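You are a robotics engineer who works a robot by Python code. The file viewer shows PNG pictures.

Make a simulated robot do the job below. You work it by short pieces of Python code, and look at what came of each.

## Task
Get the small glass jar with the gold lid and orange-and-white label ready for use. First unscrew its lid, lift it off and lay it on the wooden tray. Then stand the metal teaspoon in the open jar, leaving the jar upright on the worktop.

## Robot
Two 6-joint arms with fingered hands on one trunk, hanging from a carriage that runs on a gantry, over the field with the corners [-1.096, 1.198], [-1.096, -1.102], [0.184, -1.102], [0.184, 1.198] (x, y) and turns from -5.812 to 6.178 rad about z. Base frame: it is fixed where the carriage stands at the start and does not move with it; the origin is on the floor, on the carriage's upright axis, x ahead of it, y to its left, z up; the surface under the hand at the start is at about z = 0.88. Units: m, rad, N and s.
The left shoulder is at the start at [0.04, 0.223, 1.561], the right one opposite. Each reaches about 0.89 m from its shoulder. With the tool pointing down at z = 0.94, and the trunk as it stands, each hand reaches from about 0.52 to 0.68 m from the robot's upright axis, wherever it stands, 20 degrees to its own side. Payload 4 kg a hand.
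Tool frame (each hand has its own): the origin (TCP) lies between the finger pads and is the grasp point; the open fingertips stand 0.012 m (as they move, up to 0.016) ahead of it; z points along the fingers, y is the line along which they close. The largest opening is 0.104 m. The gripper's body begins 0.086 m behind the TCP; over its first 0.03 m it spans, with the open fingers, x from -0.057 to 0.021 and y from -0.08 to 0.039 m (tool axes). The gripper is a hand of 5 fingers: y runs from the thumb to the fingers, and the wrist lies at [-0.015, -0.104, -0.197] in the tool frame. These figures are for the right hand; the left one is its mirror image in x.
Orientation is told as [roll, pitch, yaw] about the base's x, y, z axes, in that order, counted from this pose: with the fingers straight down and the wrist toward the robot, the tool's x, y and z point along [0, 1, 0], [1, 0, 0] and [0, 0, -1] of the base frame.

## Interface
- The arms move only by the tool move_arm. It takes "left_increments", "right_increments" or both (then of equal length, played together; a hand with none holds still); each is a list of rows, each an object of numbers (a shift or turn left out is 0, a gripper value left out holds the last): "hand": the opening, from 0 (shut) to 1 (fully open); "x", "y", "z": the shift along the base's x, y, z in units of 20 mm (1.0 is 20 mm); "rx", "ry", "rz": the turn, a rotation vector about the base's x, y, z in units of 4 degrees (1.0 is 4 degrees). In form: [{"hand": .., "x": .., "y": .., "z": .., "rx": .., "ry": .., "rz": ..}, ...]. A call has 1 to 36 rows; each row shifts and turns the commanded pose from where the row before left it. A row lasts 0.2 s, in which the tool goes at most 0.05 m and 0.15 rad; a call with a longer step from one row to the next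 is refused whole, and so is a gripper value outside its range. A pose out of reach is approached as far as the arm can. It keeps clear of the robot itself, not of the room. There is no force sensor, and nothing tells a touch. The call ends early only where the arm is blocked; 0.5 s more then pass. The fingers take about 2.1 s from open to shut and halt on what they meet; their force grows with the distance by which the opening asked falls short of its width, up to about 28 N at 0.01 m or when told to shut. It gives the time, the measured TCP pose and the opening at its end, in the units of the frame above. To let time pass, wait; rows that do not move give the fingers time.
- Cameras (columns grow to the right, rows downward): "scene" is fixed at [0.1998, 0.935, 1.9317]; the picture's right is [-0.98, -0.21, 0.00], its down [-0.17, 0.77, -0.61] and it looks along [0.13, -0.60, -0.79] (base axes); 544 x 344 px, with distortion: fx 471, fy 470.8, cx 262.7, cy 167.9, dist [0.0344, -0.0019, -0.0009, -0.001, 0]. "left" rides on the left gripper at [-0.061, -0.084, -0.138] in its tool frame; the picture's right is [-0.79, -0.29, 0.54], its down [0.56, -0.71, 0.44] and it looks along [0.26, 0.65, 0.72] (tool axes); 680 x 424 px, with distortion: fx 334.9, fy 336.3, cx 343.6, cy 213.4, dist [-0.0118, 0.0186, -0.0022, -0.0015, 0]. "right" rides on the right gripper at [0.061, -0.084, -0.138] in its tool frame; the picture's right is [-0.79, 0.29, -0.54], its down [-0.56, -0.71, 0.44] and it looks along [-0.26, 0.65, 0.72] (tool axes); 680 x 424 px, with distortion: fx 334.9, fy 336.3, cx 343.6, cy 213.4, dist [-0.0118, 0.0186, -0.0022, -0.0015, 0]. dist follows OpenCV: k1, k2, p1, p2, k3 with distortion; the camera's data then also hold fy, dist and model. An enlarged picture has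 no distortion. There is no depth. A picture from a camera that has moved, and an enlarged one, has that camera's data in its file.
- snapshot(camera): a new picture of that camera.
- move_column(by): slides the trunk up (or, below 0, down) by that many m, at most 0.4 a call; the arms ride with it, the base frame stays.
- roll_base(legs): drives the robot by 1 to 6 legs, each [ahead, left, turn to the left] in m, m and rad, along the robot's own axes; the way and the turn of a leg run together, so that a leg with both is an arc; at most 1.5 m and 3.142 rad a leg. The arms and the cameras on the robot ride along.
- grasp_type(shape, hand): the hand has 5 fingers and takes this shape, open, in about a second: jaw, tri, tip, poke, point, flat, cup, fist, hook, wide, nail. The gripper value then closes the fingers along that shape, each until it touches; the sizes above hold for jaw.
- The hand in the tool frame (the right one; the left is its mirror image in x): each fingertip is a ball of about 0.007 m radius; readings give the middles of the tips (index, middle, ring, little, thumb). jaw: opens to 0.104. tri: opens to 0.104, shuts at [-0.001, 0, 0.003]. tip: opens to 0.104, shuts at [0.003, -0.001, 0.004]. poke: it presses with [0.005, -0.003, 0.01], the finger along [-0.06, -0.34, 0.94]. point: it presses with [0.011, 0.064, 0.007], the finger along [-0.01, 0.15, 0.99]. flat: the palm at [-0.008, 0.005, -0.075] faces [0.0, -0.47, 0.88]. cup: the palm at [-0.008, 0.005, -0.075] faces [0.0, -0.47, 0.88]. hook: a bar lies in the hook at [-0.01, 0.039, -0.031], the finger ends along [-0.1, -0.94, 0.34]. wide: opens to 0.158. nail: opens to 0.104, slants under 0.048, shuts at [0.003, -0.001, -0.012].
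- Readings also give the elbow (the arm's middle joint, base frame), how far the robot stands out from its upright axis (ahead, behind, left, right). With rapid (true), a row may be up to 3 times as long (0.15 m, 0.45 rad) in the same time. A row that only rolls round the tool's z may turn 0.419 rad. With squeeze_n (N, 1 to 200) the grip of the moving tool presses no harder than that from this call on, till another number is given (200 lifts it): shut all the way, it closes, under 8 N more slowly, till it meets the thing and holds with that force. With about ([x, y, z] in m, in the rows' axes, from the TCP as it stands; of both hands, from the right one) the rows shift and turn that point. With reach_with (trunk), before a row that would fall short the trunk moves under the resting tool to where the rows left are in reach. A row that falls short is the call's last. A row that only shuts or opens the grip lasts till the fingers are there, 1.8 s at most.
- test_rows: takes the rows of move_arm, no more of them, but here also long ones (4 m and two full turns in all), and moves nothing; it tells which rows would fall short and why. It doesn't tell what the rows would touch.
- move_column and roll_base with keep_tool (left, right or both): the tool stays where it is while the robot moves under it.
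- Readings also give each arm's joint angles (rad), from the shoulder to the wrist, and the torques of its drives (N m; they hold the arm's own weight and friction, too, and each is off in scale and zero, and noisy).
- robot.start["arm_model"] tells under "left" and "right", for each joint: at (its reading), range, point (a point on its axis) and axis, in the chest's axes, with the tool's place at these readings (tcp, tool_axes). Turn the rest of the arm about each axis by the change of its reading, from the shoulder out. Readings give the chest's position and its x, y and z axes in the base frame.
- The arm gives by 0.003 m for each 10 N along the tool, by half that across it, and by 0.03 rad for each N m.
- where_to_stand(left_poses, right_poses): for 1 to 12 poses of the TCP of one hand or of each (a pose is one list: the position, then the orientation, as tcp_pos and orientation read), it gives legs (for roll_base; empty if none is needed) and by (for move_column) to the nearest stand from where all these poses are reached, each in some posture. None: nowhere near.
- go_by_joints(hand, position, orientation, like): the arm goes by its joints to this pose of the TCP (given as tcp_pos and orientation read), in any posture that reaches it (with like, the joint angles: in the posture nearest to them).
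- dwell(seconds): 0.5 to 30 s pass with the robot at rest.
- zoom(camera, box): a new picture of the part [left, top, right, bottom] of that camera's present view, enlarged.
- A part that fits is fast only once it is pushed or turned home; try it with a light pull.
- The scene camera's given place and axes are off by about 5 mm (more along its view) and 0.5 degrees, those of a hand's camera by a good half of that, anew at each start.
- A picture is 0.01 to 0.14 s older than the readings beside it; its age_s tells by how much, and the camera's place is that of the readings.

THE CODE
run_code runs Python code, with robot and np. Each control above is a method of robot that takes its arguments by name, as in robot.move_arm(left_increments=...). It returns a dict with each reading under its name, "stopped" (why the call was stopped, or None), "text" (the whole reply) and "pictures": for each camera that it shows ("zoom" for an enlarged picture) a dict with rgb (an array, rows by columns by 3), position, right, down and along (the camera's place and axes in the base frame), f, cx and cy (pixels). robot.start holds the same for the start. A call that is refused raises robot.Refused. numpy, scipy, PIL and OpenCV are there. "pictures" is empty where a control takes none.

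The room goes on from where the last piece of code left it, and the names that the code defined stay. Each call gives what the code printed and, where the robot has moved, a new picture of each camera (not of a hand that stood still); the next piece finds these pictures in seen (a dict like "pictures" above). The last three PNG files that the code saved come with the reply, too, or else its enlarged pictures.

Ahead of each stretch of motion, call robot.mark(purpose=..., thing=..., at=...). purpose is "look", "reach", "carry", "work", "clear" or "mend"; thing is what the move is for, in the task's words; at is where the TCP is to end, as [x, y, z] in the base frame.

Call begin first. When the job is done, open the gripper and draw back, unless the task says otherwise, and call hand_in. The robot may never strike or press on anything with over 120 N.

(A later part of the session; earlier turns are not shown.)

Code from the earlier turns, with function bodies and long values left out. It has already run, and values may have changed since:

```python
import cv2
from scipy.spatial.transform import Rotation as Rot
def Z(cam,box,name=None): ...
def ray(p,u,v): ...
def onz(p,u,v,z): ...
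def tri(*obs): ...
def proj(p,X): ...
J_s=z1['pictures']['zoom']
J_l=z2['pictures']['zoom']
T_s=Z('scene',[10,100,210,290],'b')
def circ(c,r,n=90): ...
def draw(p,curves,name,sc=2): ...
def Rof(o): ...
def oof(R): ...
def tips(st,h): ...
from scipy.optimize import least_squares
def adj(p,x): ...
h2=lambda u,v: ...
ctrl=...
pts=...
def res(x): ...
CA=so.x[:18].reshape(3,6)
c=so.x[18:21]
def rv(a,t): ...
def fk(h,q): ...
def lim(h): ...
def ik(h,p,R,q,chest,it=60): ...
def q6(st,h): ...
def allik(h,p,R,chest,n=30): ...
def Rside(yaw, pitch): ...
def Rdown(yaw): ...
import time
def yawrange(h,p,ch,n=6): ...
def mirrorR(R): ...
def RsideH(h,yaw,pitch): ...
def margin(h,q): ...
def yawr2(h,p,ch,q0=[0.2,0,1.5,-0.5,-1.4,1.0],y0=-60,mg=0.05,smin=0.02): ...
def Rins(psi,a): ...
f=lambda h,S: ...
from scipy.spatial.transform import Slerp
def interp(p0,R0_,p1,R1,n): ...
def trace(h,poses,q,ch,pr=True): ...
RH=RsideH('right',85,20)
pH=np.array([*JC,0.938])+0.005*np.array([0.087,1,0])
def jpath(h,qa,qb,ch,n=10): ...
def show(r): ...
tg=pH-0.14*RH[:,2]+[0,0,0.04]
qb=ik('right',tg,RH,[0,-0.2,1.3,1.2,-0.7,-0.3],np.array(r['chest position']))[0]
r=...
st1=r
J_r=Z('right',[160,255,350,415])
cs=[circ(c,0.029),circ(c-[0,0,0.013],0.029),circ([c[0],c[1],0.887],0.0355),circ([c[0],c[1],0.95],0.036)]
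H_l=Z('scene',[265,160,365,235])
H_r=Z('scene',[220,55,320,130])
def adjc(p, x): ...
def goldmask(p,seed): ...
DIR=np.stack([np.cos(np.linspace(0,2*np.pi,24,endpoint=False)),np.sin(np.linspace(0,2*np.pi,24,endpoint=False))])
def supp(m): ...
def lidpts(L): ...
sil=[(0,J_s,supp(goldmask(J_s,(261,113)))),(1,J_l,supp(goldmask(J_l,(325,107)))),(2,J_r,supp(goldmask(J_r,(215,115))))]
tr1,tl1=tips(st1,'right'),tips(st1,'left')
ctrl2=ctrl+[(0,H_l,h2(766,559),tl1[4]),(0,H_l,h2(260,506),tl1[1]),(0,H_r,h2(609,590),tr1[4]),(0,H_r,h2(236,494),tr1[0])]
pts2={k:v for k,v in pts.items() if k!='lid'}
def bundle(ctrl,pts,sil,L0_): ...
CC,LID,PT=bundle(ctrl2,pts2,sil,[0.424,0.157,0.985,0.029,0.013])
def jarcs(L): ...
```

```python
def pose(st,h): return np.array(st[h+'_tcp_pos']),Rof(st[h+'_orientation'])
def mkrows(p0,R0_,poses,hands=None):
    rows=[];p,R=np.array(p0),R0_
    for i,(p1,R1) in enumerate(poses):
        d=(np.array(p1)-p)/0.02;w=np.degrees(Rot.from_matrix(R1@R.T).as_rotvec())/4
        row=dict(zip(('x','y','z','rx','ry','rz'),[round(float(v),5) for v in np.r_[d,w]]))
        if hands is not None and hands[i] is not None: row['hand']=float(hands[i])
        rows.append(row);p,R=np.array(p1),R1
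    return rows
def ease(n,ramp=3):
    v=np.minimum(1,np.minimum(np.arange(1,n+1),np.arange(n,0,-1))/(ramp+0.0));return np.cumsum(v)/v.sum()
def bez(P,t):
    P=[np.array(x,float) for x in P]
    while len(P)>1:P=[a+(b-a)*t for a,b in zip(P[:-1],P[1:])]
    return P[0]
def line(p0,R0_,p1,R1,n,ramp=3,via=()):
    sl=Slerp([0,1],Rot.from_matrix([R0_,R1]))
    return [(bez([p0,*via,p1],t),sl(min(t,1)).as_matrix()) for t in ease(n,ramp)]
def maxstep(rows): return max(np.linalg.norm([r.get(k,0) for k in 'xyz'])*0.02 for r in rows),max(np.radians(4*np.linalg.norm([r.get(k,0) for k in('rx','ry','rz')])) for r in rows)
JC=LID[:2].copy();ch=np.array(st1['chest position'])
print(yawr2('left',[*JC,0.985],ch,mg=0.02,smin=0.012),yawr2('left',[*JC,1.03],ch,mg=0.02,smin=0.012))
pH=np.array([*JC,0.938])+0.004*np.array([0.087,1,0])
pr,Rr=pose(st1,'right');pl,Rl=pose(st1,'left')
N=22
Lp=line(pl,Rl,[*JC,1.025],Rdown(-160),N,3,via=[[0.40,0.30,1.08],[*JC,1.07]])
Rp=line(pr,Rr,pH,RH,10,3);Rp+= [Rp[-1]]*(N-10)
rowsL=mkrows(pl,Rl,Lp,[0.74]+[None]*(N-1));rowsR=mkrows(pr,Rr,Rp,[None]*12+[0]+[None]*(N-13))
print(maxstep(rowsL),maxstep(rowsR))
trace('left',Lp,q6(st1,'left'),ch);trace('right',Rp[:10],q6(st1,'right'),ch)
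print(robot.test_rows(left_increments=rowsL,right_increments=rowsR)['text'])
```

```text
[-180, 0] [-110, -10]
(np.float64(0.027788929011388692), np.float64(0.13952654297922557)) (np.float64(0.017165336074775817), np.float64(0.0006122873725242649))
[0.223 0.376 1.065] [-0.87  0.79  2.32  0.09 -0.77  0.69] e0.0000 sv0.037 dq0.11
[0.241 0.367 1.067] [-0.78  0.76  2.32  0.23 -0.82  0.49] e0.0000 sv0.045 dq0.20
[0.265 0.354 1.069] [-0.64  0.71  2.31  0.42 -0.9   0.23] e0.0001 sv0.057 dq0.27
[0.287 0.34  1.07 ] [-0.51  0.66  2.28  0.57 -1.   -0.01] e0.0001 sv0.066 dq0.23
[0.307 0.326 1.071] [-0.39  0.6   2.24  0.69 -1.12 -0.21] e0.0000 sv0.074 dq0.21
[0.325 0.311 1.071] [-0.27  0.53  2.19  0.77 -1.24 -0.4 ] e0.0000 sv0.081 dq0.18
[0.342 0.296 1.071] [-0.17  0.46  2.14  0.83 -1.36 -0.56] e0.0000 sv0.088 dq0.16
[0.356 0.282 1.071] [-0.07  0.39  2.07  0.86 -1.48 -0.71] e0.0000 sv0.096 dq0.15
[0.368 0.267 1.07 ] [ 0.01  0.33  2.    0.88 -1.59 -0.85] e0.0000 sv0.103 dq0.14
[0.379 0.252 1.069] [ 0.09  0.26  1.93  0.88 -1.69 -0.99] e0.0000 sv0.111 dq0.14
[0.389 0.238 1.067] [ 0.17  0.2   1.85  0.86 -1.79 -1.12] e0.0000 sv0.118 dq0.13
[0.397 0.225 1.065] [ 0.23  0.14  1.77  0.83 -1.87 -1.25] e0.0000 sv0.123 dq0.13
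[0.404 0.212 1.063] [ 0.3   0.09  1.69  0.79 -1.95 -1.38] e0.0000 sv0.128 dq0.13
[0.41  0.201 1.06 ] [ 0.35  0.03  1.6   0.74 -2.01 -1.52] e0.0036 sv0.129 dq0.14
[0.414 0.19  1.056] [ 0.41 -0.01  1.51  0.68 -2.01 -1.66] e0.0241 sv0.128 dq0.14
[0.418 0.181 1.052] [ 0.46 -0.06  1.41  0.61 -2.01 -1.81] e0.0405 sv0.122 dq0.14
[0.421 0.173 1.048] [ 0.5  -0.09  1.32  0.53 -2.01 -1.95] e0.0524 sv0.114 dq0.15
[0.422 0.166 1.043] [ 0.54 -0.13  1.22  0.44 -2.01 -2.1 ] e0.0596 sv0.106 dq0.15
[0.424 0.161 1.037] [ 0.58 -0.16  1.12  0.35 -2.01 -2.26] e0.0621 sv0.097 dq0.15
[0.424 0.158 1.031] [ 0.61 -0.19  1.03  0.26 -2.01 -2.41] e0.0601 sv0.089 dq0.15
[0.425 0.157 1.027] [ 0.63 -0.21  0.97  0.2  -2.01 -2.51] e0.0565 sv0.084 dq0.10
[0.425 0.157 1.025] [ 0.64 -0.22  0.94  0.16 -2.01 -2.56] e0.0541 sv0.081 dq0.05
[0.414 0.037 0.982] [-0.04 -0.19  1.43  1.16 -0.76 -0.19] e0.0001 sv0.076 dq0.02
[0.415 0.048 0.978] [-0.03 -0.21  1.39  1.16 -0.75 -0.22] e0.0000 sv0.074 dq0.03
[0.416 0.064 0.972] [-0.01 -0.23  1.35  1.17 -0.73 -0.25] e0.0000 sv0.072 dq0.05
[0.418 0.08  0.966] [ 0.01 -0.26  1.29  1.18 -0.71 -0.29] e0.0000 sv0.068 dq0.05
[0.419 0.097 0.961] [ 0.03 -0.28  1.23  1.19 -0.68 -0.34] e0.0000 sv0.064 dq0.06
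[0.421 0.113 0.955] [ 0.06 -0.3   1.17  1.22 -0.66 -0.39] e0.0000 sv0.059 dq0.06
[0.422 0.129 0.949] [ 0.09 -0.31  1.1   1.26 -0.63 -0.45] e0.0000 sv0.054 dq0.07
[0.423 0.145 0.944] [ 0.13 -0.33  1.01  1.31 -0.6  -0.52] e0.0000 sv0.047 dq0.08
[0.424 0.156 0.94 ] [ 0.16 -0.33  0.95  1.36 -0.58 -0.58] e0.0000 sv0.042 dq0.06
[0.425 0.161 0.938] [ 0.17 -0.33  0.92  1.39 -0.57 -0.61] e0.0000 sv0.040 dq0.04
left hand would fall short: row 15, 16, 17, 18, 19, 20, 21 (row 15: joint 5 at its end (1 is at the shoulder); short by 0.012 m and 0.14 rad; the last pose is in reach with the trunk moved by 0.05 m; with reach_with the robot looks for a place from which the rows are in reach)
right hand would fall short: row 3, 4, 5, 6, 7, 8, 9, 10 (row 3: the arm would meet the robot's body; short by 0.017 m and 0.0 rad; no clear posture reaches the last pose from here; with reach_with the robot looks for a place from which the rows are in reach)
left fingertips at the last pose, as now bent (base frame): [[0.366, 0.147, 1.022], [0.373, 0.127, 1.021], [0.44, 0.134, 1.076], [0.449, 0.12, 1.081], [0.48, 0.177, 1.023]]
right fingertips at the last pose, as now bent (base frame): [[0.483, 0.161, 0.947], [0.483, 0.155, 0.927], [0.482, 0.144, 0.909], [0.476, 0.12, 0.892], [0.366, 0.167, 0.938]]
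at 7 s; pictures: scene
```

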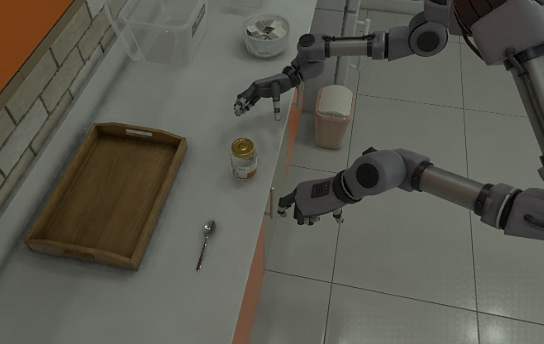

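```python
import re
def jposes(h,qs,ch): return [(fk(h,q)[0]+ch,fk(h,q)[1]) for q in qs]
qr=q6(st1,'right');p00,R00=jposes('right',[qr],ch)[0]
for q1 in (-0.1,0.1,0.2,0.3,0.4,0.5,0.6,0.8):
    qa=np.array([q1,-0.08,1.1,1.17,-0.77,-0.18]);qs=[qr+(qa-qr)*t for t in np.linspace(0,1,7)[1:]]
    sw=np.linspace(-0.1,-0.4,16)
    qs+=[np.r_[q1,v,qa[2:]] for v in sw]
    t=robot.test_rows(right_increments=mkrows(p00,R00,jposes('right',qs,ch)))['text'].split('\n')[0]
    m=re.search(r'\(row (\d+)',t);print(q1,sw[int(m.group(1))-7] if m else None,t[:230])
```

```text
-0.1 -0.22000000000000003 right hand would fall short: row 13, 14, 15, 16, 17, 18, 19, 20, 21, 22 (row 13: the arm would meet the robot's body; short by 0.012 m and 0.017 rad; no clear posture reaches the last pose from here; with reach_with the robot look
0.1 -0.22000000000000003 right hand would fall short: row 13, 14, 15, 16, 17, 18, 19, 20, 21, 22 (row 13: the arm would meet the robot's body; short by 0.013 m and 0.017 rad; no clear posture reaches the last pose from here; with reach_with the robot look
0.2 -0.22000000000000003 right hand would fall short: row 13, 14, 15, 16, 17, 18, 19, 20, 21, 22 (row 13: the arm would meet the robot's body; short by 0.014 m and 0.017 rad; no clear posture reaches the last pose from here; with reach_with the robot look
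0.3 -0.22000000000000003 right hand would fall short: row 13, 14, 15, 16, 17, 18, 19, 20, 21, 22 (row 13: the arm would meet the robot's body; short by 0.014 m and 0.017 rad; the last pose is in reach with the trunk moved by -0.65 m; with reach_with the r
0.4 -0.24000000000000002 right hand would fall short: row 14, 15, 16, 17, 18, 19, 20, 21, 22 (row 14: the arm would meet the robot's body; short by 0.008 m and 0.017 rad; the last pose is in reach with the trunk moved by -0.5 m; with reach_with the robot 
0.5 -0.28 right hand would fall short: row 16, 17, 18, 19, 20, 21, 22 (row 16: the arm would meet the robot's body; short by 0.008 m and 0.017 rad; the last pose is in reach with the trunk moved by -0.4 m; with reach_with the robot looks fo
0.6 -0.32000000000000006 right hand would fall short: row 18, 19, 20, 21, 22 (row 18: the arm would meet the robot's body; short by 0.011 m and 0.017 rad; the last pose is in reach with the trunk moved by -0.25 m; with reach_with the robot looks for a pla
0.8 -0.38 right hand would fall short: row 21, 22 (row 21: the arm would meet the robot's body; short by 0.007 m and 0.017 rad; another posture of the arm reaches the last pose; with reach_with the robot looks for a place from which the row
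at 7 s; pictures: scene
```

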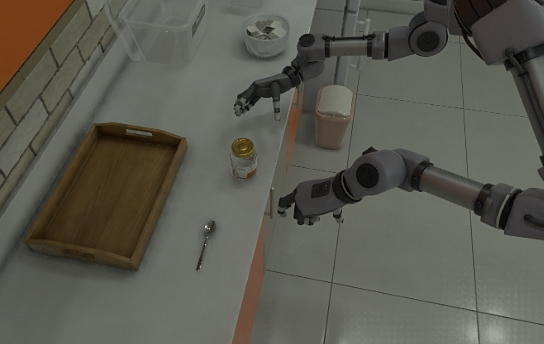

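```python
def q2min(q1): return np.interp(q1,[0.3,0.4,0.5,0.6,0.8,1.0],[-0.205,-0.225,-0.265,-0.305,-0.365,-0.40])
def margin(h,q):
    lo,hi=lim(h);return min(np.min(np.minimum(q-lo,hi-q)),q[1]-q2min(q[0]))
def yawr3(p,ch,mg=0.01,smin=0.012,step=10):
    q=np.array([0.3,0,1.4,0.6,-1.5,-1.2]);ok={}
    q0=ik('left',p,Rdown(-80),q,ch,30)[0]
    for sg in(-1,1):
        q=q0
        for y in range(-80,-80+sg*140,sg*step):
            q2,e,sv,P=ik('left',p,Rdown(y),q,ch,10)
            ok[y]=e<5e-4 and margin('left',q2)>mg and sv>smin and np.abs(q2-q).max()<0.6
            q=q2
    ys=sorted(ok);best=(0,0);a=None
    for y in ys:
        if ok[y]:
            a=y if a is None else a
            if y-a>best[1]-best[0]:best=(a,y)
        else:a=None
    return best
t0=time.time()
for cz in (1.54,1.50,1.46,1.42,1.38,1.34):
  for dx in (0.46,0.50,0.54,0.58,0.62,0.66):
    for dy in (0.04,0.07,0.10,0.13,0.16):
        c_=np.array([0,0,cz]);best=None
        for yaw in (80,90,100,110,120):
            q,e,sv,P=ik('right',[dx,dy+0.004,0.938],RsideH('right',yaw,20),[0.35,-0.25,0.9,1.2,-0.8,-0.45],c_,12)
            if e<5e-4:
                m=margin('right',q)
                if m>0.005 and sv>0.012 and (best is None or min(m,sv*2)>min(best[1],best[2]*2)):best=(yaw,round(float(m),3),round(float(sv),3))
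        if best:
            yr=yawr3([dx,dy,0.987],c_)
            if yr[1]-yr[0]>=50: print(cz,dx,dy,yr,yr[1]-yr[0],best)
print(time.time()-t0)
```

```text
1.54 0.46 0.1 (-180, -70) 110 (100, 0.016, 0.027)
1.5 0.5 0.07 (-160, -100) 60 (100, 0.036, 0.049)
1.46 0.54 0.07 (-140, -80) 60 (100, 0.037, 0.054)
1.46 0.58 0.07 (-110, -60) 50 (90, 0.032, 0.044)
1.46 0.62 0.1 (-90, -40) 50 (80, 0.041, 0.016)
1.42 0.54 0.04 (-150, -100) 50 (110, 0.116, 0.065)
1.42 0.58 0.07 (-120, -60) 60 (100, 0.065, 0.055)
1.42 0.58 0.1 (-120, -50) 70 (100, 0.028, 0.049)
1.42 0.62 0.07 (-100, -50) 50 (90, 0.062, 0.045)
1.42 0.62 0.1 (-100, -40) 60 (90, 0.032, 0.037)
1.42 0.62 0.13 (-100, -30) 70 (90, 0.018, 0.026)
1.42 0.66 0.07 (-80, -30) 50 (80, 0.074, 0.027)
1.42 0.66 0.1 (-80, -20) 60 (80, 0.067, 0.014)
1.38 0.54 0.16 (-90, -30) 60 (120, 0.016, 0.034)
1.38 0.58 0.04 (-130, -80) 50 (110, 0.162, 0.06)
1.38 0.58 0.07 (-130, -70) 60 (110, 0.116, 0.057)
1.38 0.58 0.1 (-130, -50) 80 (110, 0.078, 0.051)
1.38 0.58 0.13 (-110, -40) 70 (110, 0.045, 0.042)
1.38 0.58 0.16 (-110, -30) 80 (110, 0.025, 0.028)
1.38 0.62 0.07 (-100, -50) 50 (100, 0.113, 0.05)
1.38 0.62 0.1 (-110, -40) 70 (100, 0.076, 0.044)
1.38 0.62 0.13 (-110, -30) 80 (100, 0.049, 0.033)
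1.38 0.62 0.16 (-110, -10) 100 (100, 0.047, 0.013)
1.38 0.66 0.07 (-80, -30) 50 (90, 0.108, 0.039)
1.38 0.66 0.1 (-80, -20) 60 (90, 0.08, 0.03)
1.34 0.58 0.1 (-100, -50) 50 (120, 0.131, 0.04)
1.34 0.58 0.13 (-90, -40) 50 (120, 0.104, 0.028)
1.34 0.62 0.04 (-110, -60) 50 (100, 0.111, 0.076)
1.34 0.62 0.07 (-110, -50) 60 (110, 0.171, 0.044)
1.34 0.62 0.1 (-110, -40) 70 (110, 0.135, 0.036)
1.34 0.62 0.13 (-110, -30) 80 (110, 0.112, 0.022)
1.34 0.66 0.07 (-90, -30) 60 (100, 0.169, 0.036)
1.34 0.66 0.1 (-90, -20) 70 (100, 0.14, 0.026)
17.51806139945984
at 7 s; pictures: none, as the robot has not moved
```

```python
t0=time.time()
for cz in (1.54,1.52,1.50,1.48,1.46):
  for dx in (0.44,0.46,0.48,0.50,0.52,0.54):
    for dy in (0.085,0.10,0.115,0.13):
        c_=np.array([0,0,cz]);bs=[]
        for pt in (12,20):
          best=None
          for yaw in (95,102,109,116):
            q,e,sv,P=ik('right',[dx,dy+0.002,0.94 if pt==20 else 0.943],RsideH('right',yaw,pt),[0.3,-0.2,0.8,1.4,-0.9,-0.5],c_,12)
            if e<5e-4:
                m=margin('right',q)
                if m>0.0 and sv>0.01 and (best is None or min(m,sv*2)>min(best[1],best[2]*2)):best=(yaw,round(float(m),3),round(float(sv),3))
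          bs.append(best)
        if any(bs):
            yr=yawr3([dx,dy,0.987],c_,step=5)
            if yr[1]-yr[0]>=85: print(cz,dx,dy,yr,yr[1]-yr[0],bs)
print(time.time()-t0)
```

```text
1.54 0.44 0.115 (-145, -60) 85 [(95, 0.015, 0.018), None]
1.54 0.46 0.085 (-175, -90) 85 [None, (102, 0.044, 0.029)]
1.54 0.46 0.1 (-180, -70) 110 [None, (102, 0.029, 0.023)]
1.54 0.46 0.115 (-185, -55) 130 [None, (102, 0.024, 0.015)]
1.54 0.48 0.1 (-160, -65) 95 [None, (95, 0.017, 0.024)]
1.54 0.48 0.115 (-165, -55) 110 [None, (95, 0.008, 0.016)]
1.52 0.46 0.13 (-135, -50) 85 [None, (109, 0.021, 0.015)]
1.52 0.48 0.085 (-180, -90) 90 [(95, 0.062, 0.024), (102, 0.034, 0.038)]
1.52 0.48 0.1 (-190, -70) 120 [(95, 0.05, 0.017), (102, 0.015, 0.034)]
1.52 0.5 0.1 (-150, -65) 85 [None, (95, 0.0, 0.034)]
1.5 0.48 0.085 (-180, -90) 90 [(102, 0.063, 0.033), (109, 0.043, 0.042)]
1.5 0.5 0.1 (-170, -65) 105 [(95, 0.032, 0.029), (102, 0.009, 0.04)]
1.5 0.5 0.115 (-175, -55) 120 [(95, 0.018, 0.024), None]
1.5 0.5 0.13 (-185, -45) 140 [(95, 0.019, 0.015), None]
1.48 0.5 0.085 (-190, -85) 105 [(102, 0.057, 0.039), (109, 0.047, 0.045)]
1.48 0.52 0.1 (-155, -65) 90 [(95, 0.023, 0.036), (102, 0.009, 0.044)]
1.48 0.52 0.115 (-155, -55) 100 [(95, 0.007, 0.031), None]
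1.46 0.52 0.085 (-165, -80) 85 [(102, 0.057, 0.043), (109, 0.058, 0.047)]
1.46 0.54 0.1 (-145, -60) 85 [(95, 0.019, 0.04), (109, 0.127, 0.012)]
1.46 0.54 0.115 (-145, -50) 95 [(95, 0.005, 0.036), (102, 0.003, 0.042)]
27.173441886901855
at 7 s; pictures: none, as the robot has not moved
```

```python
for c_ in (np.array([-0.0508,0.055,1.5203]),np.array([-0.0588,0.053,1.5203])):
  print(c_)
  for z in (0.985,1.0,1.015):
    q=np.array([0.3,0,1.4,0.6,-1.5,-1.2]);o=[]
    for y in range(-60,-201,-15):
        q,e,sv,P=ik('left',[*JC,z],Rdown(y),q,c_,30);o.append('%d:%s m%.2f s%.3f'%(y,'ok' if e<5e-4 else 'NO',margin('left',q),sv))
        if z==0.985: print('   ',y,np.round(q,2))
    print(z,' | '.join(o))
  for pt,zt in ((14,0.942),(17,0.94),(20,0.938)):
    for yaw in (94,98,102,106):
        q,e,sv,P=ik('right',[JC[0],JC[1]+0.003,zt],RsideH('right',yaw,pt),[0.3,-0.2,0.8,1.4,-0.9,-0.5],c_,30)
        print(pt,yaw,np.round(q,2),'e%.4f m%.3f s%.3f'%(e,margin('right',q),sv))
```

```text
[-0.0508  0.055   1.5203]
    -60 [ 0.15 -0.21  1.59  0.35 -1.41 -1.05]
    -75 [ 0.23 -0.17  1.5   0.45 -1.54 -1.25]
    -90 [ 0.31 -0.16  1.39  0.5  -1.67 -1.46]
    -105 [ 0.4  -0.16  1.26  0.5  -1.78 -1.68]
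    -120 [ 0.49 -0.18  1.11  0.45 -1.86 -1.91]
    -135 [ 0.58 -0.2   0.94  0.36 -1.92 -2.15]
    -150 [ 0.66 -0.24  0.77  0.24 -1.94 -2.39]
    -165 [ 0.73 -0.28  0.61  0.1  -1.93 -2.62]
    -180 [ 0.78 -0.31  0.47 -0.05 -1.9  -2.85]
    -195 [ 0.78 -0.36  0.42 -0.21 -1.89 -3.  ]
0.985 -60:ok m-0.00 s0.141 | -75:ok m0.03 s0.139 | -90:ok m0.05 s0.128 | -105:ok m0.07 s0.112 | -120:ok m0.09 s0.095 | -135:ok m0.09 s0.078 | -150:ok m0.07 s0.061 | -165:ok m0.07 s0.045 | -180:ok m0.04 s0.034 | -195:NO m0.00 s0.032
1.0 -60:ok m-0.01 s0.139 | -75:ok m0.03 s0.140 | -90:ok m0.05 s0.132 | -105:ok m0.06 s0.117 | -120:ok m0.08 s0.101 | -135:ok m0.03 s0.085 | -150:ok m0.00 s0.070 | -165:ok m0.00 s0.057 | -180:ok m0.02 s0.048 | -195:NO m-0.02 s0.047
1.015 -60:ok m-0.02 s0.137 | -75:ok m0.02 s0.139 | -90:ok m0.04 s0.136 | -105:ok m0.06 s0.122 | -120:ok m0.05 s0.107 | -135:NO m0.00 s0.092 | -150:NO m0.00 s0.078 | -165:NO m0.00 s0.067 | -180:NO m0.00 s0.059 | -195:NO m-0.04 s0.057
14 94 [ 0.3  -0.2   0.74  1.58 -0.82 -0.68] e0.0000 m0.006 s0.033
14 98 [ 0.38 -0.18  0.61  1.6  -0.88 -0.73] e0.0001 m0.038 s0.022
14 102 [ 0.51 -0.17  0.38  1.65 -0.94 -0.83] e0.0025 m0.102 s0.000
14 106 [ 0.66 -0.15  0.12  1.7  -0.99 -0.96] e0.0101 m0.087 s0.026
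17 94 [ 0.26 -0.22  0.83  1.46 -0.79 -0.6 ] e0.0001 m-0.014 s0.041
17 98 [ 0.32 -0.2   0.74  1.47 -0.85 -0.63] e0.0001 m0.006 s0.034
17 102 [ 0.42 -0.19  0.59  1.5  -0.9  -0.7 ] e0.0001 m0.044 s0.021
17 106 [ 0.57 -0.17  0.31  1.58 -0.95 -0.84] e0.0039 m0.123 s0.007
20 94 [ 0.23 -0.24  0.91  1.35 -0.76 -0.54] e0.0002 m-0.035 s0.047
20 98 [ 0.29 -0.22  0.82  1.36 -0.82 -0.57] e0.0000 m-0.019 s0.043
20 102 [ 0.36 -0.21  0.72  1.38 -0.88 -0.61] e0.0000 m0.008 s0.034
20 106 [ 0.46 -0.19  0.54  1.43 -0.93 -0.7 ] e0.0002 m0.059 s0.017
[-0.0588  0.053   1.5203]
    -60 [ 0.18 -0.2   1.56  0.36 -1.4  -1.05]
    -75 [ 0.25 -0.16  1.47  0.46 -1.53 -1.25]
    -90 [ 0.34 -0.15  1.36  0.51 -1.66 -1.47]
    -105 [ 0.43 -0.15  1.22  0.51 -1.76 -1.69]
    -120 [ 0.52 -0.17  1.06  0.46 -1.85 -1.92]
    -135 [ 0.62 -0.2   0.89  0.37 -1.9  -2.16]
    -150 [ 0.7  -0.23  0.7   0.25 -1.91 -2.4 ]
    -165 [ 0.79 -0.27  0.5   0.12 -1.88 -2.63]
    -180 [ 0.87 -0.3   0.31 -0.02 -1.82 -2.84]
    -195 [ 0.88 -0.34  0.23 -0.17 -1.8  -3.  ]
0.985 -60:ok m0.01 s0.142 | -75:ok m0.04 s0.137 | -90:ok m0.07 s0.124 | -105:ok m0.09 s0.107 | -120:ok m0.11 s0.089 | -135:ok m0.11 s0.071 | -150:ok m0.10 s0.052 | -165:ok m0.10 s0.033 | -180:ok m0.07 s0.014 | -195:NO m0.00 s0.009
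1.0 -60:ok m-0.00 s0.141 | -75:ok m0.04 s0.140 | -90:ok m0.06 s0.129 | -105:ok m0.08 s0.113 | -120:ok m0.10 s0.096 | -135:ok m0.05 s0.079 | -150:ok m0.03 s0.062 | -165:ok m0.04 s0.047 | -180:ok m0.05 s0.037 | -195:NO m0.00 s0.035
1.015 -60:ok m-0.01 s0.138 | -75:ok m0.03 s0.140 | -90:ok m0.06 s0.133 | -105:ok m0.07 s0.118 | -120:ok m0.06 s0.102 | -135:ok m0.00 s0.086 | -150:NO m0.00 s0.071 | -165:NO m0.00 s0.058 | -180:NO m0.00 s0.050 | -195:NO m-0.01 s0.049
14 94 [ 0.35 -0.19  0.65  1.62 -0.82 -0.73] e0.0001 m0.020 s0.025
14 98 [ 0.5  -0.17  0.38  1.71 -0.89 -0.87] e0.0005 m0.093 s0.000
14 102 [ 0.58 -0.16  0.27  1.7  -0.94 -0.9 ] e0.0089 m0.134 s0.012
14 106 [ 0.65 -0.15  0.16  1.69 -0.98 -0.92] e0.0171 m0.126 s0.022
17 94 [ 0.3  -0.22  0.77  1.49 -0.78 -0.64] e0.0000 m-0.010 s0.035
17 98 [ 0.38 -0.2   0.65  1.52 -0.84 -0.68] e0.0000 m0.022 s0.026
17 102 [ 0.53 -0.18  0.38  1.6  -0.9  -0.83] e0.0011 m0.098 s0.000
17 106 [ 0.65 -0.16  0.17  1.64 -0.94 -0.92] e0.0091 m0.135 s0.021
20 94 [ 0.26 -0.24  0.85  1.37 -0.76 -0.56] e0.0001 m-0.032 s0.043
20 98 [ 0.33 -0.22  0.76  1.39 -0.81 -0.6 ] e0.0001 m-0.009 s0.037
20 102 [ 0.42 -0.2   0.62  1.43 -0.87 -0.66] e0.0000 m0.028 s0.024
20 106 [ 0.55 -0.18  0.38  1.5  -0.92 -0.79] e0.0024 m0.102 s0.000
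at 7 s; pictures: none, as the robot has not moved
```

```python
r=robot.roll_base(legs=[[0.0,0.042,0]]);show(r);st2=r
ch=np.array(r['chest position'])
RH=RsideH('right',99,16);fw=np.array([np.cos(np.radians(99)),np.sin(np.radians(99)),0])
pH=np.array([*JC,0.941])+0.003*fw
pr,Rr=pose(r,'right');pl,Rl=pose(r,'left')
Rp=line(pr,Rr,pH,RH,8,2,via=[pH-0.05*RH[:,2]])
trace('right',Rp,q6(r,'right'),ch)
print(robot.test_rows(right_increments=mkrows(pr,Rr,Rp))['text'])
```

```text
t 7.7 stopped None base [-0.0473, 0.0566, -0.008] chest [-0.049, 0.0565, 1.5193]
left [0.2145, 0.421, 1.0652] [-0.1 -0.1 -0.1] w 0.1039 q [-0.916, 0.813, 0.0, 2.323, 0.009, -0.757, 0.806]
right [0.4127, 0.0726, 0.9841] [70.1  0.1 -4.8] w 0.1038 q [-0.047, -0.175, 0.0, 1.445, 1.173, -0.775, -0.176]
[0.415 0.078 0.98 ] [-0.03 -0.18  1.41  1.19 -0.78 -0.21] e0.0000 sv0.076 dq0.04
[0.42  0.09  0.972] [ 0.02 -0.18  1.32  1.24 -0.8  -0.26] e0.0000 sv0.073 dq0.09
[0.423 0.102 0.965] [ 0.07 -0.18  1.23  1.28 -0.81 -0.32] e0.0000 sv0.069 dq0.09
[0.425 0.114 0.959] [ 0.12 -0.18  1.13  1.32 -0.82 -0.38] e0.0000 sv0.064 dq0.10
[0.426 0.127 0.953] [ 0.17 -0.18  1.03  1.37 -0.84 -0.45] e0.0000 sv0.058 dq0.10
[0.426 0.14  0.948] [ 0.23 -0.19  0.92  1.41 -0.85 -0.52] e0.0000 sv0.050 dq0.11
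[0.425 0.153 0.943] [ 0.3  -0.19  0.79  1.46 -0.87 -0.6 ] e0.0001 sv0.039 dq0.13
[0.424 0.16  0.941] [ 0.33 -0.19  0.72  1.49 -0.88 -0.65] e0.0001 sv0.033 dq0.08
every row is in reach
right fingertips at the last pose, as now bent (base frame): [[0.48, 0.174, 0.951], [0.482, 0.169, 0.93], [0.484, 0.16, 0.911], [0.483, 0.135, 0.893], [0.365, 0.152, 0.94]]
at 8 s; pictures: scene, right, left
```

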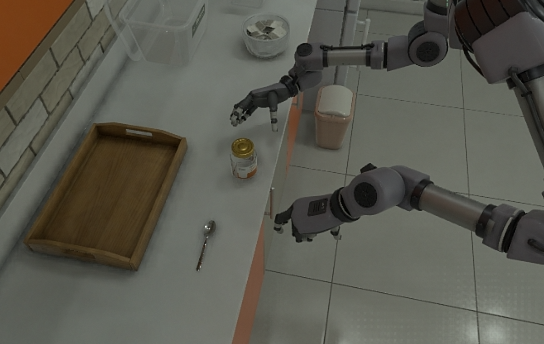

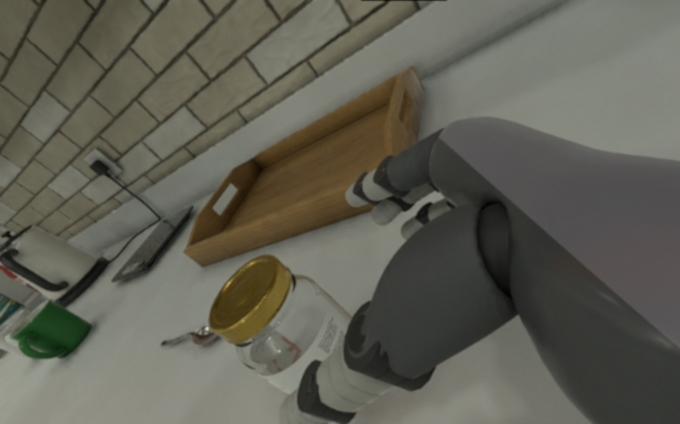

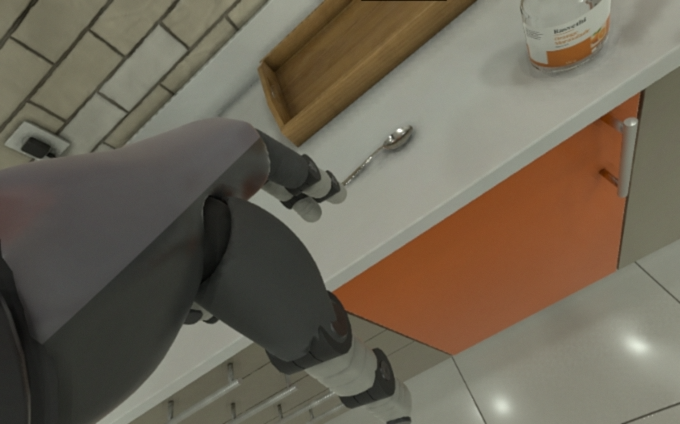

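```python
pH=np.array([*JC,0.939])+0.003*fw
N=17
Lp=line(pl,Rl,[*JC,1.02],Rdown(-112),N,3,via=[[0.38,0.32,1.07],[JC[0],JC[1]+0.01,1.06]])
Rp=line(pr,Rr,pH,RH,8,2,via=[pH-0.05*RH[:,2]]);Rp+=[Rp[-1]]*(N-8)
rowsL=mkrows(pl,Rl,Lp,[None]*8+[0.76]+[None]*(N-9));rowsR=mkrows(pr,Rr,Rp,[None]*9+[0]+[None]*(N-10))
print(maxstep(rowsL),maxstep(rowsR))
t=robot.test_rows(left_increments=rowsL,right_increments=rowsR)['text'];print(t)
if 'fall short' not in t:
    robot.mark(purpose='reach',thing='small glass jar (right hand) and its gold lid (left hand)',at=pH.tolist())
    r=robot.move_arm(left_increments=rowsL,right_increments=rowsR);show(r);st3=r
    print(r['left_fingertips']);print(tips(r,'right'))
```

```text
(np.float64(0.03586576588837886), np.float64(0.13018485439159697)) (np.float64(0.01495590864106892), np.float64(0.03579384526976838))
every row is in reach
left fingertips at the last pose, as now bent (base frame): [[0.392, 0.107, 1.017], [0.411, 0.098, 1.016], [0.451, 0.153, 1.075], [0.466, 0.149, 1.082], [0.446, 0.212, 1.018]]
right fingertips at the last pose, as now bent (base frame): [[0.48, 0.174, 0.948], [0.482, 0.169, 0.928], [0.484, 0.16, 0.909], [0.483, 0.135, 0.891], [0.365, 0.152, 0.938]]
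t 11.5 stopped None base [-0.0473, 0.0568, -0.008] chest [-0.049, 0.0566, 1.5193]
left [0.4242, 0.1559, 1.0185] [   0.1    0.2 -112.1] w 0.0789 q [0.433, -0.183, 0.0, 1.323, 0.48, -1.927, -1.731]
right [0.4247, 0.1594, 0.9379] [74.   0.   9.2] w 0.0665 q [0.367, -0.188, 0.0, 0.651, 1.529, -0.876, -0.689]
[[-0.01, 0.0466, 0.0044], [0.0095, 0.0468, 0.005], [0.0261, -0.0075, -0.0554], [0.0423, -0.0105, -0.0623], [-0.0006, -0.0467, 0.0029]]
[[0.4696 0.1748 0.946 ]
 [0.4666 0.1666 0.9275]
 [0.4692 0.1582 0.9095]
 [0.469  0.14   0.8914]
 [0.3893 0.1562 0.9379]]
at 11 s; pictures: scene, right, left
```

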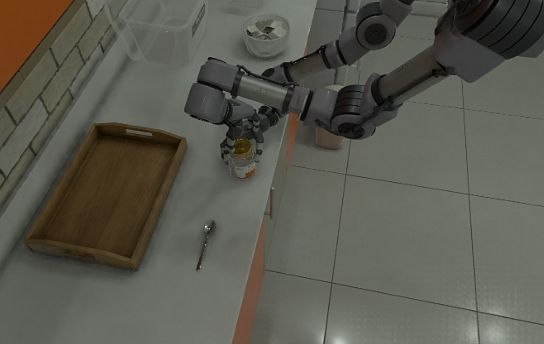

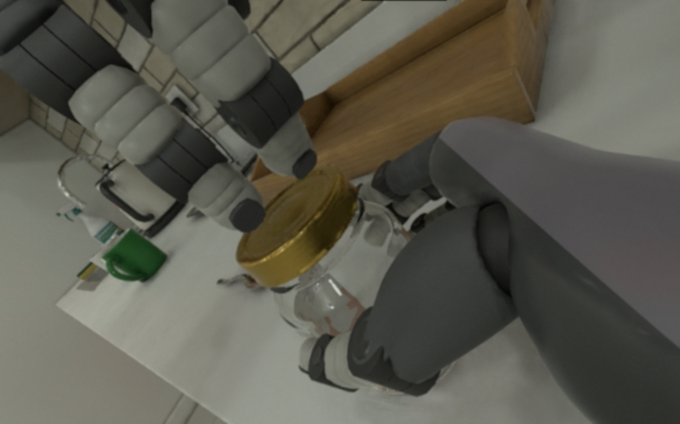

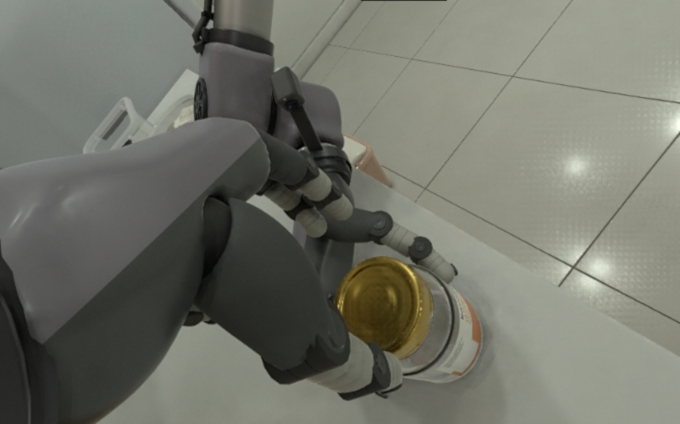

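```python
K_l=Z('left',[310,240,500,400]);K_r=Z('right',[215,150,425,350]);K_s=Z('scene',[205,120,285,195])
draw(adjc(K_l,CC[1]),jarcs(LID),'a');draw(adjc(K_r,CC[2]),jarcs(LID),'b');draw(adjc(K_s,CC[0]),jarcs(LID),'c')
```

```text
at 11 s; pictures: a.png, b.png, c.png
```

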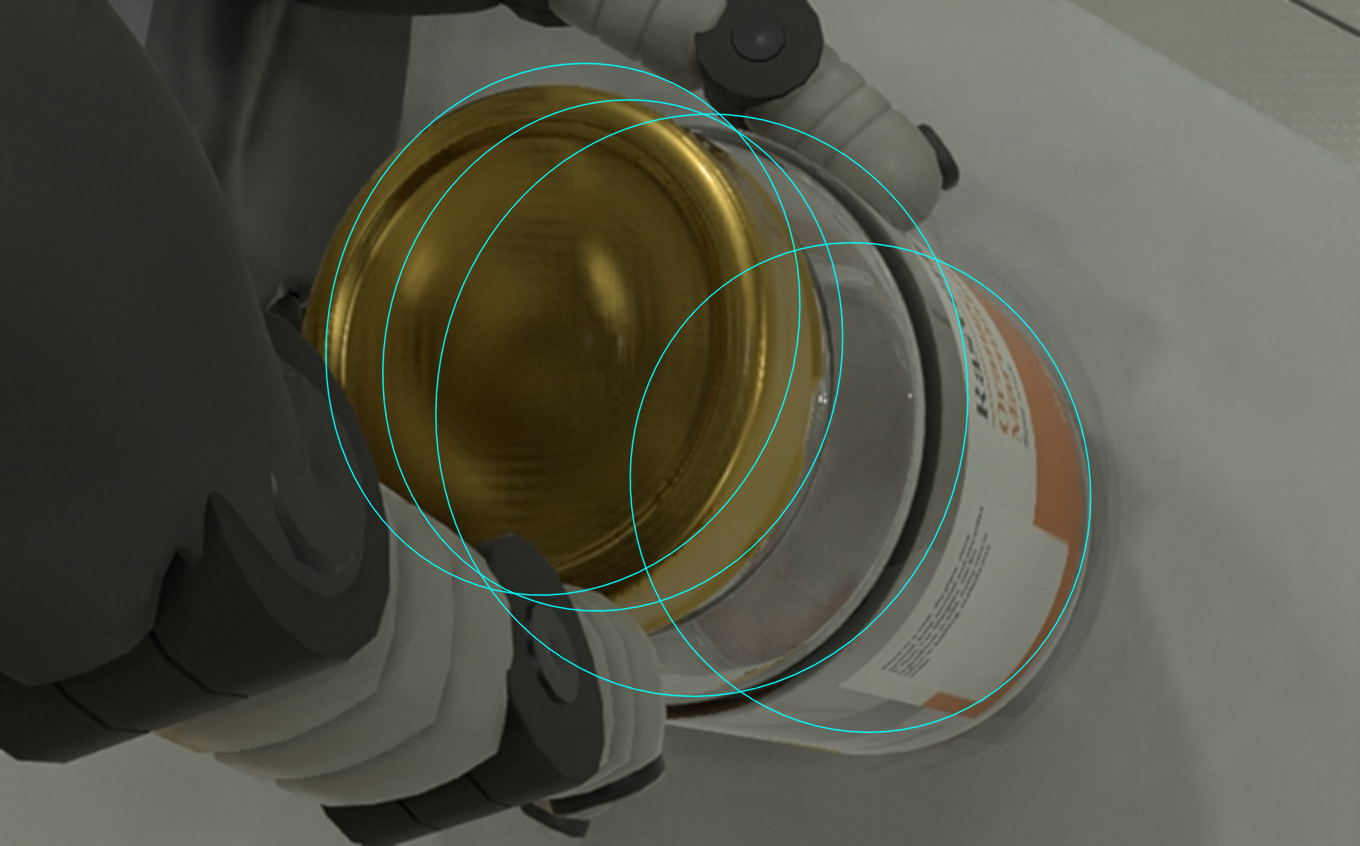

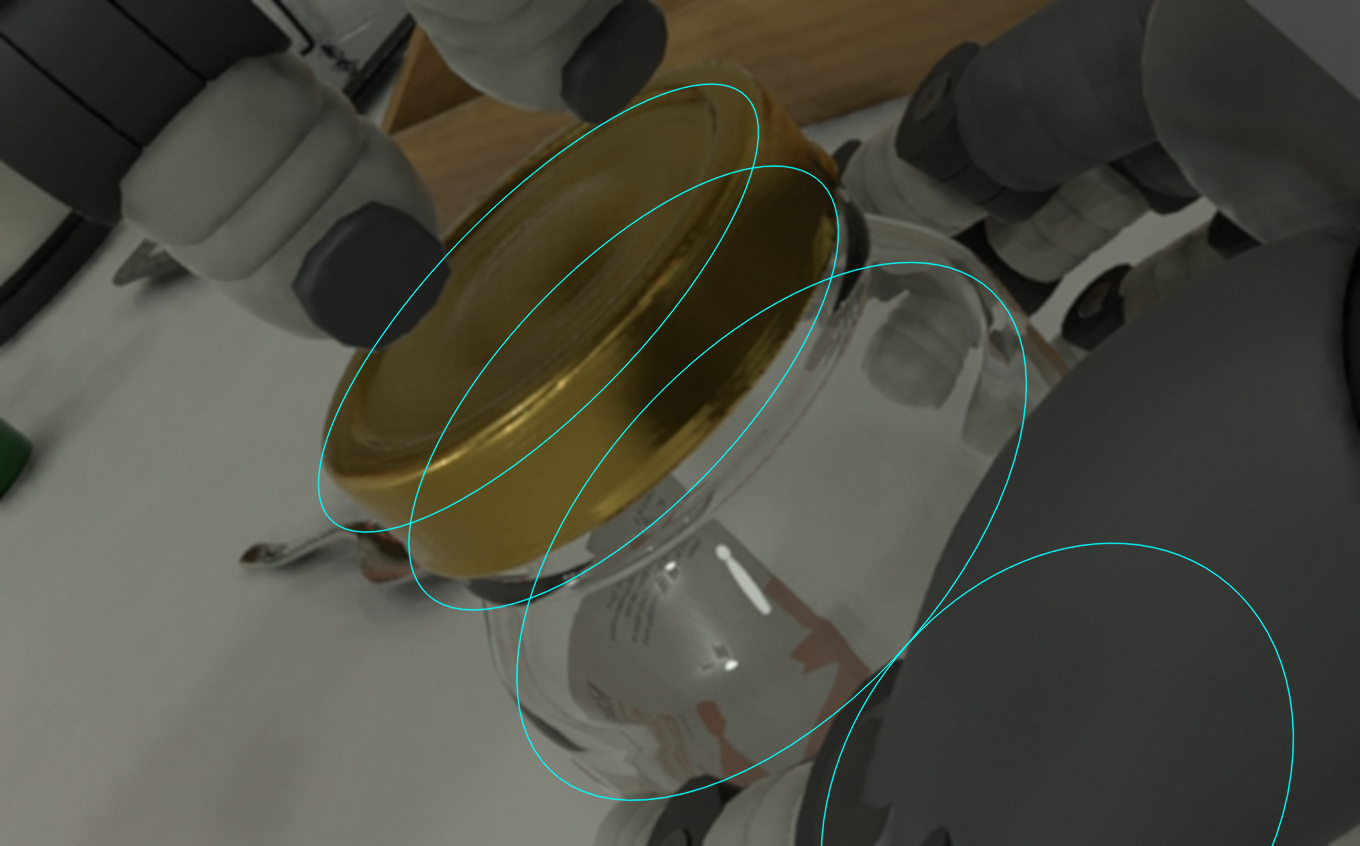

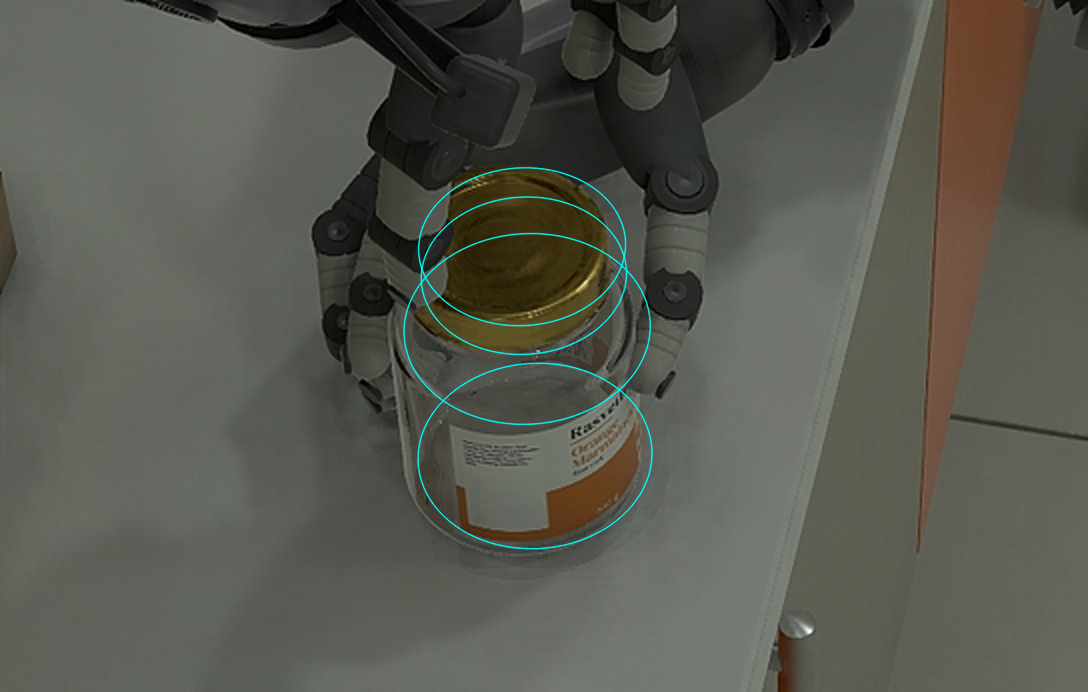

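```python
def lidpts2(x,r_=None,h=None):
    P=lidpts([0,0,0,r_ or LID[3],h or LID[4]]);return P@Rot.from_rotvec([x[3],x[4],0]).as_matrix().T+x[:3]
def fitlid(obs,x0,tw=0.05):
    def res(x):
        r=[x[3]/tw,x[4]/tw]
        for p,uvs,w in obs:
            H=cv2.convexHull(proj(p,lidpts2(x)).astype(np.float32),returnPoints=False)[:,0];Q=proj(p,lidpts2(x))[H]
            E=np.roll(Q,-1,0)-Q;keep=np.linalg.norm(E,axis=1)>1e-6;Q,E=Q[keep],E[keep];Nn=np.stack([E[:,1],-E[:,0]],1)/np.linalg.norm(E,axis=1)[:,None]
            if (Nn*(Q-Q.mean(0))).sum()<0:Nn=-Nn
            d=np.linalg.norm(x[:3]-p['position'])
            for uv in uvs:r.append(((np.array(h2(*uv))-Q)*Nn).sum(1).max()/p['f']*d/w)
        return np.array(r)
    so=least_squares(res,x0,diff_step=None,x_scale=[.001]*3+[.02]*2);print(so.x,np.round(so.fun,1));return so.x
obs=[(adjc(K_l,CC[1]),[(305,325),(330,240),(400,148),(480,97),(560,86),(640,104),(822,350),(808,460),(760,548),(660,630)],0.001),
     (adjc(K_r,CC[2]),[(324,440),(345,368),(450,238),(560,138),(720,62),(460,578),(560,550),(680,455),(780,345),(838,200)],0.001),
     (adjc(K_s,CC[0]),[(608,250),(595,205),(510,349),(440,331),(580,327),(510,166)],0.0015)]
LX=fitlid(obs,np.r_[0.429,0.157,0.987,0,0])
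def jarcs2(x):
    Rm=Rot.from_rotvec([x[3],x[4],0]).as_matrix()
    return [circ([0,0,dz],r_)@Rm.T+x[:3] for dz,r_ in((-0.0015,LID[3]),(-LID[4],LID[3]),(-0.038,0.036),(-0.10,0.0355))]
draw(adjc(K_l,CC[1]),jarcs2(LX),'a');draw(adjc(K_r,CC[2]),jarcs2(LX),'b');draw(adjc(K_s,CC[0]),jarcs2(LX),'c')
```

```text
[ 0.4282  0.1578  0.9872 -0.0248  0.0204] [-0.5  0.4  0.6  0.7  0.4  0.5 -0.1 -0.2 -0.1  0.   0.1  0.8  0.5  0.4 -0.5 -0.6 -0.3  0.9  0.6 -0.2  0.1 -0.3 -0.9 -1.  -0.7 -0.3 -0.4 -0.3]
at 11 s; pictures: a.png, b.png, c.png
```

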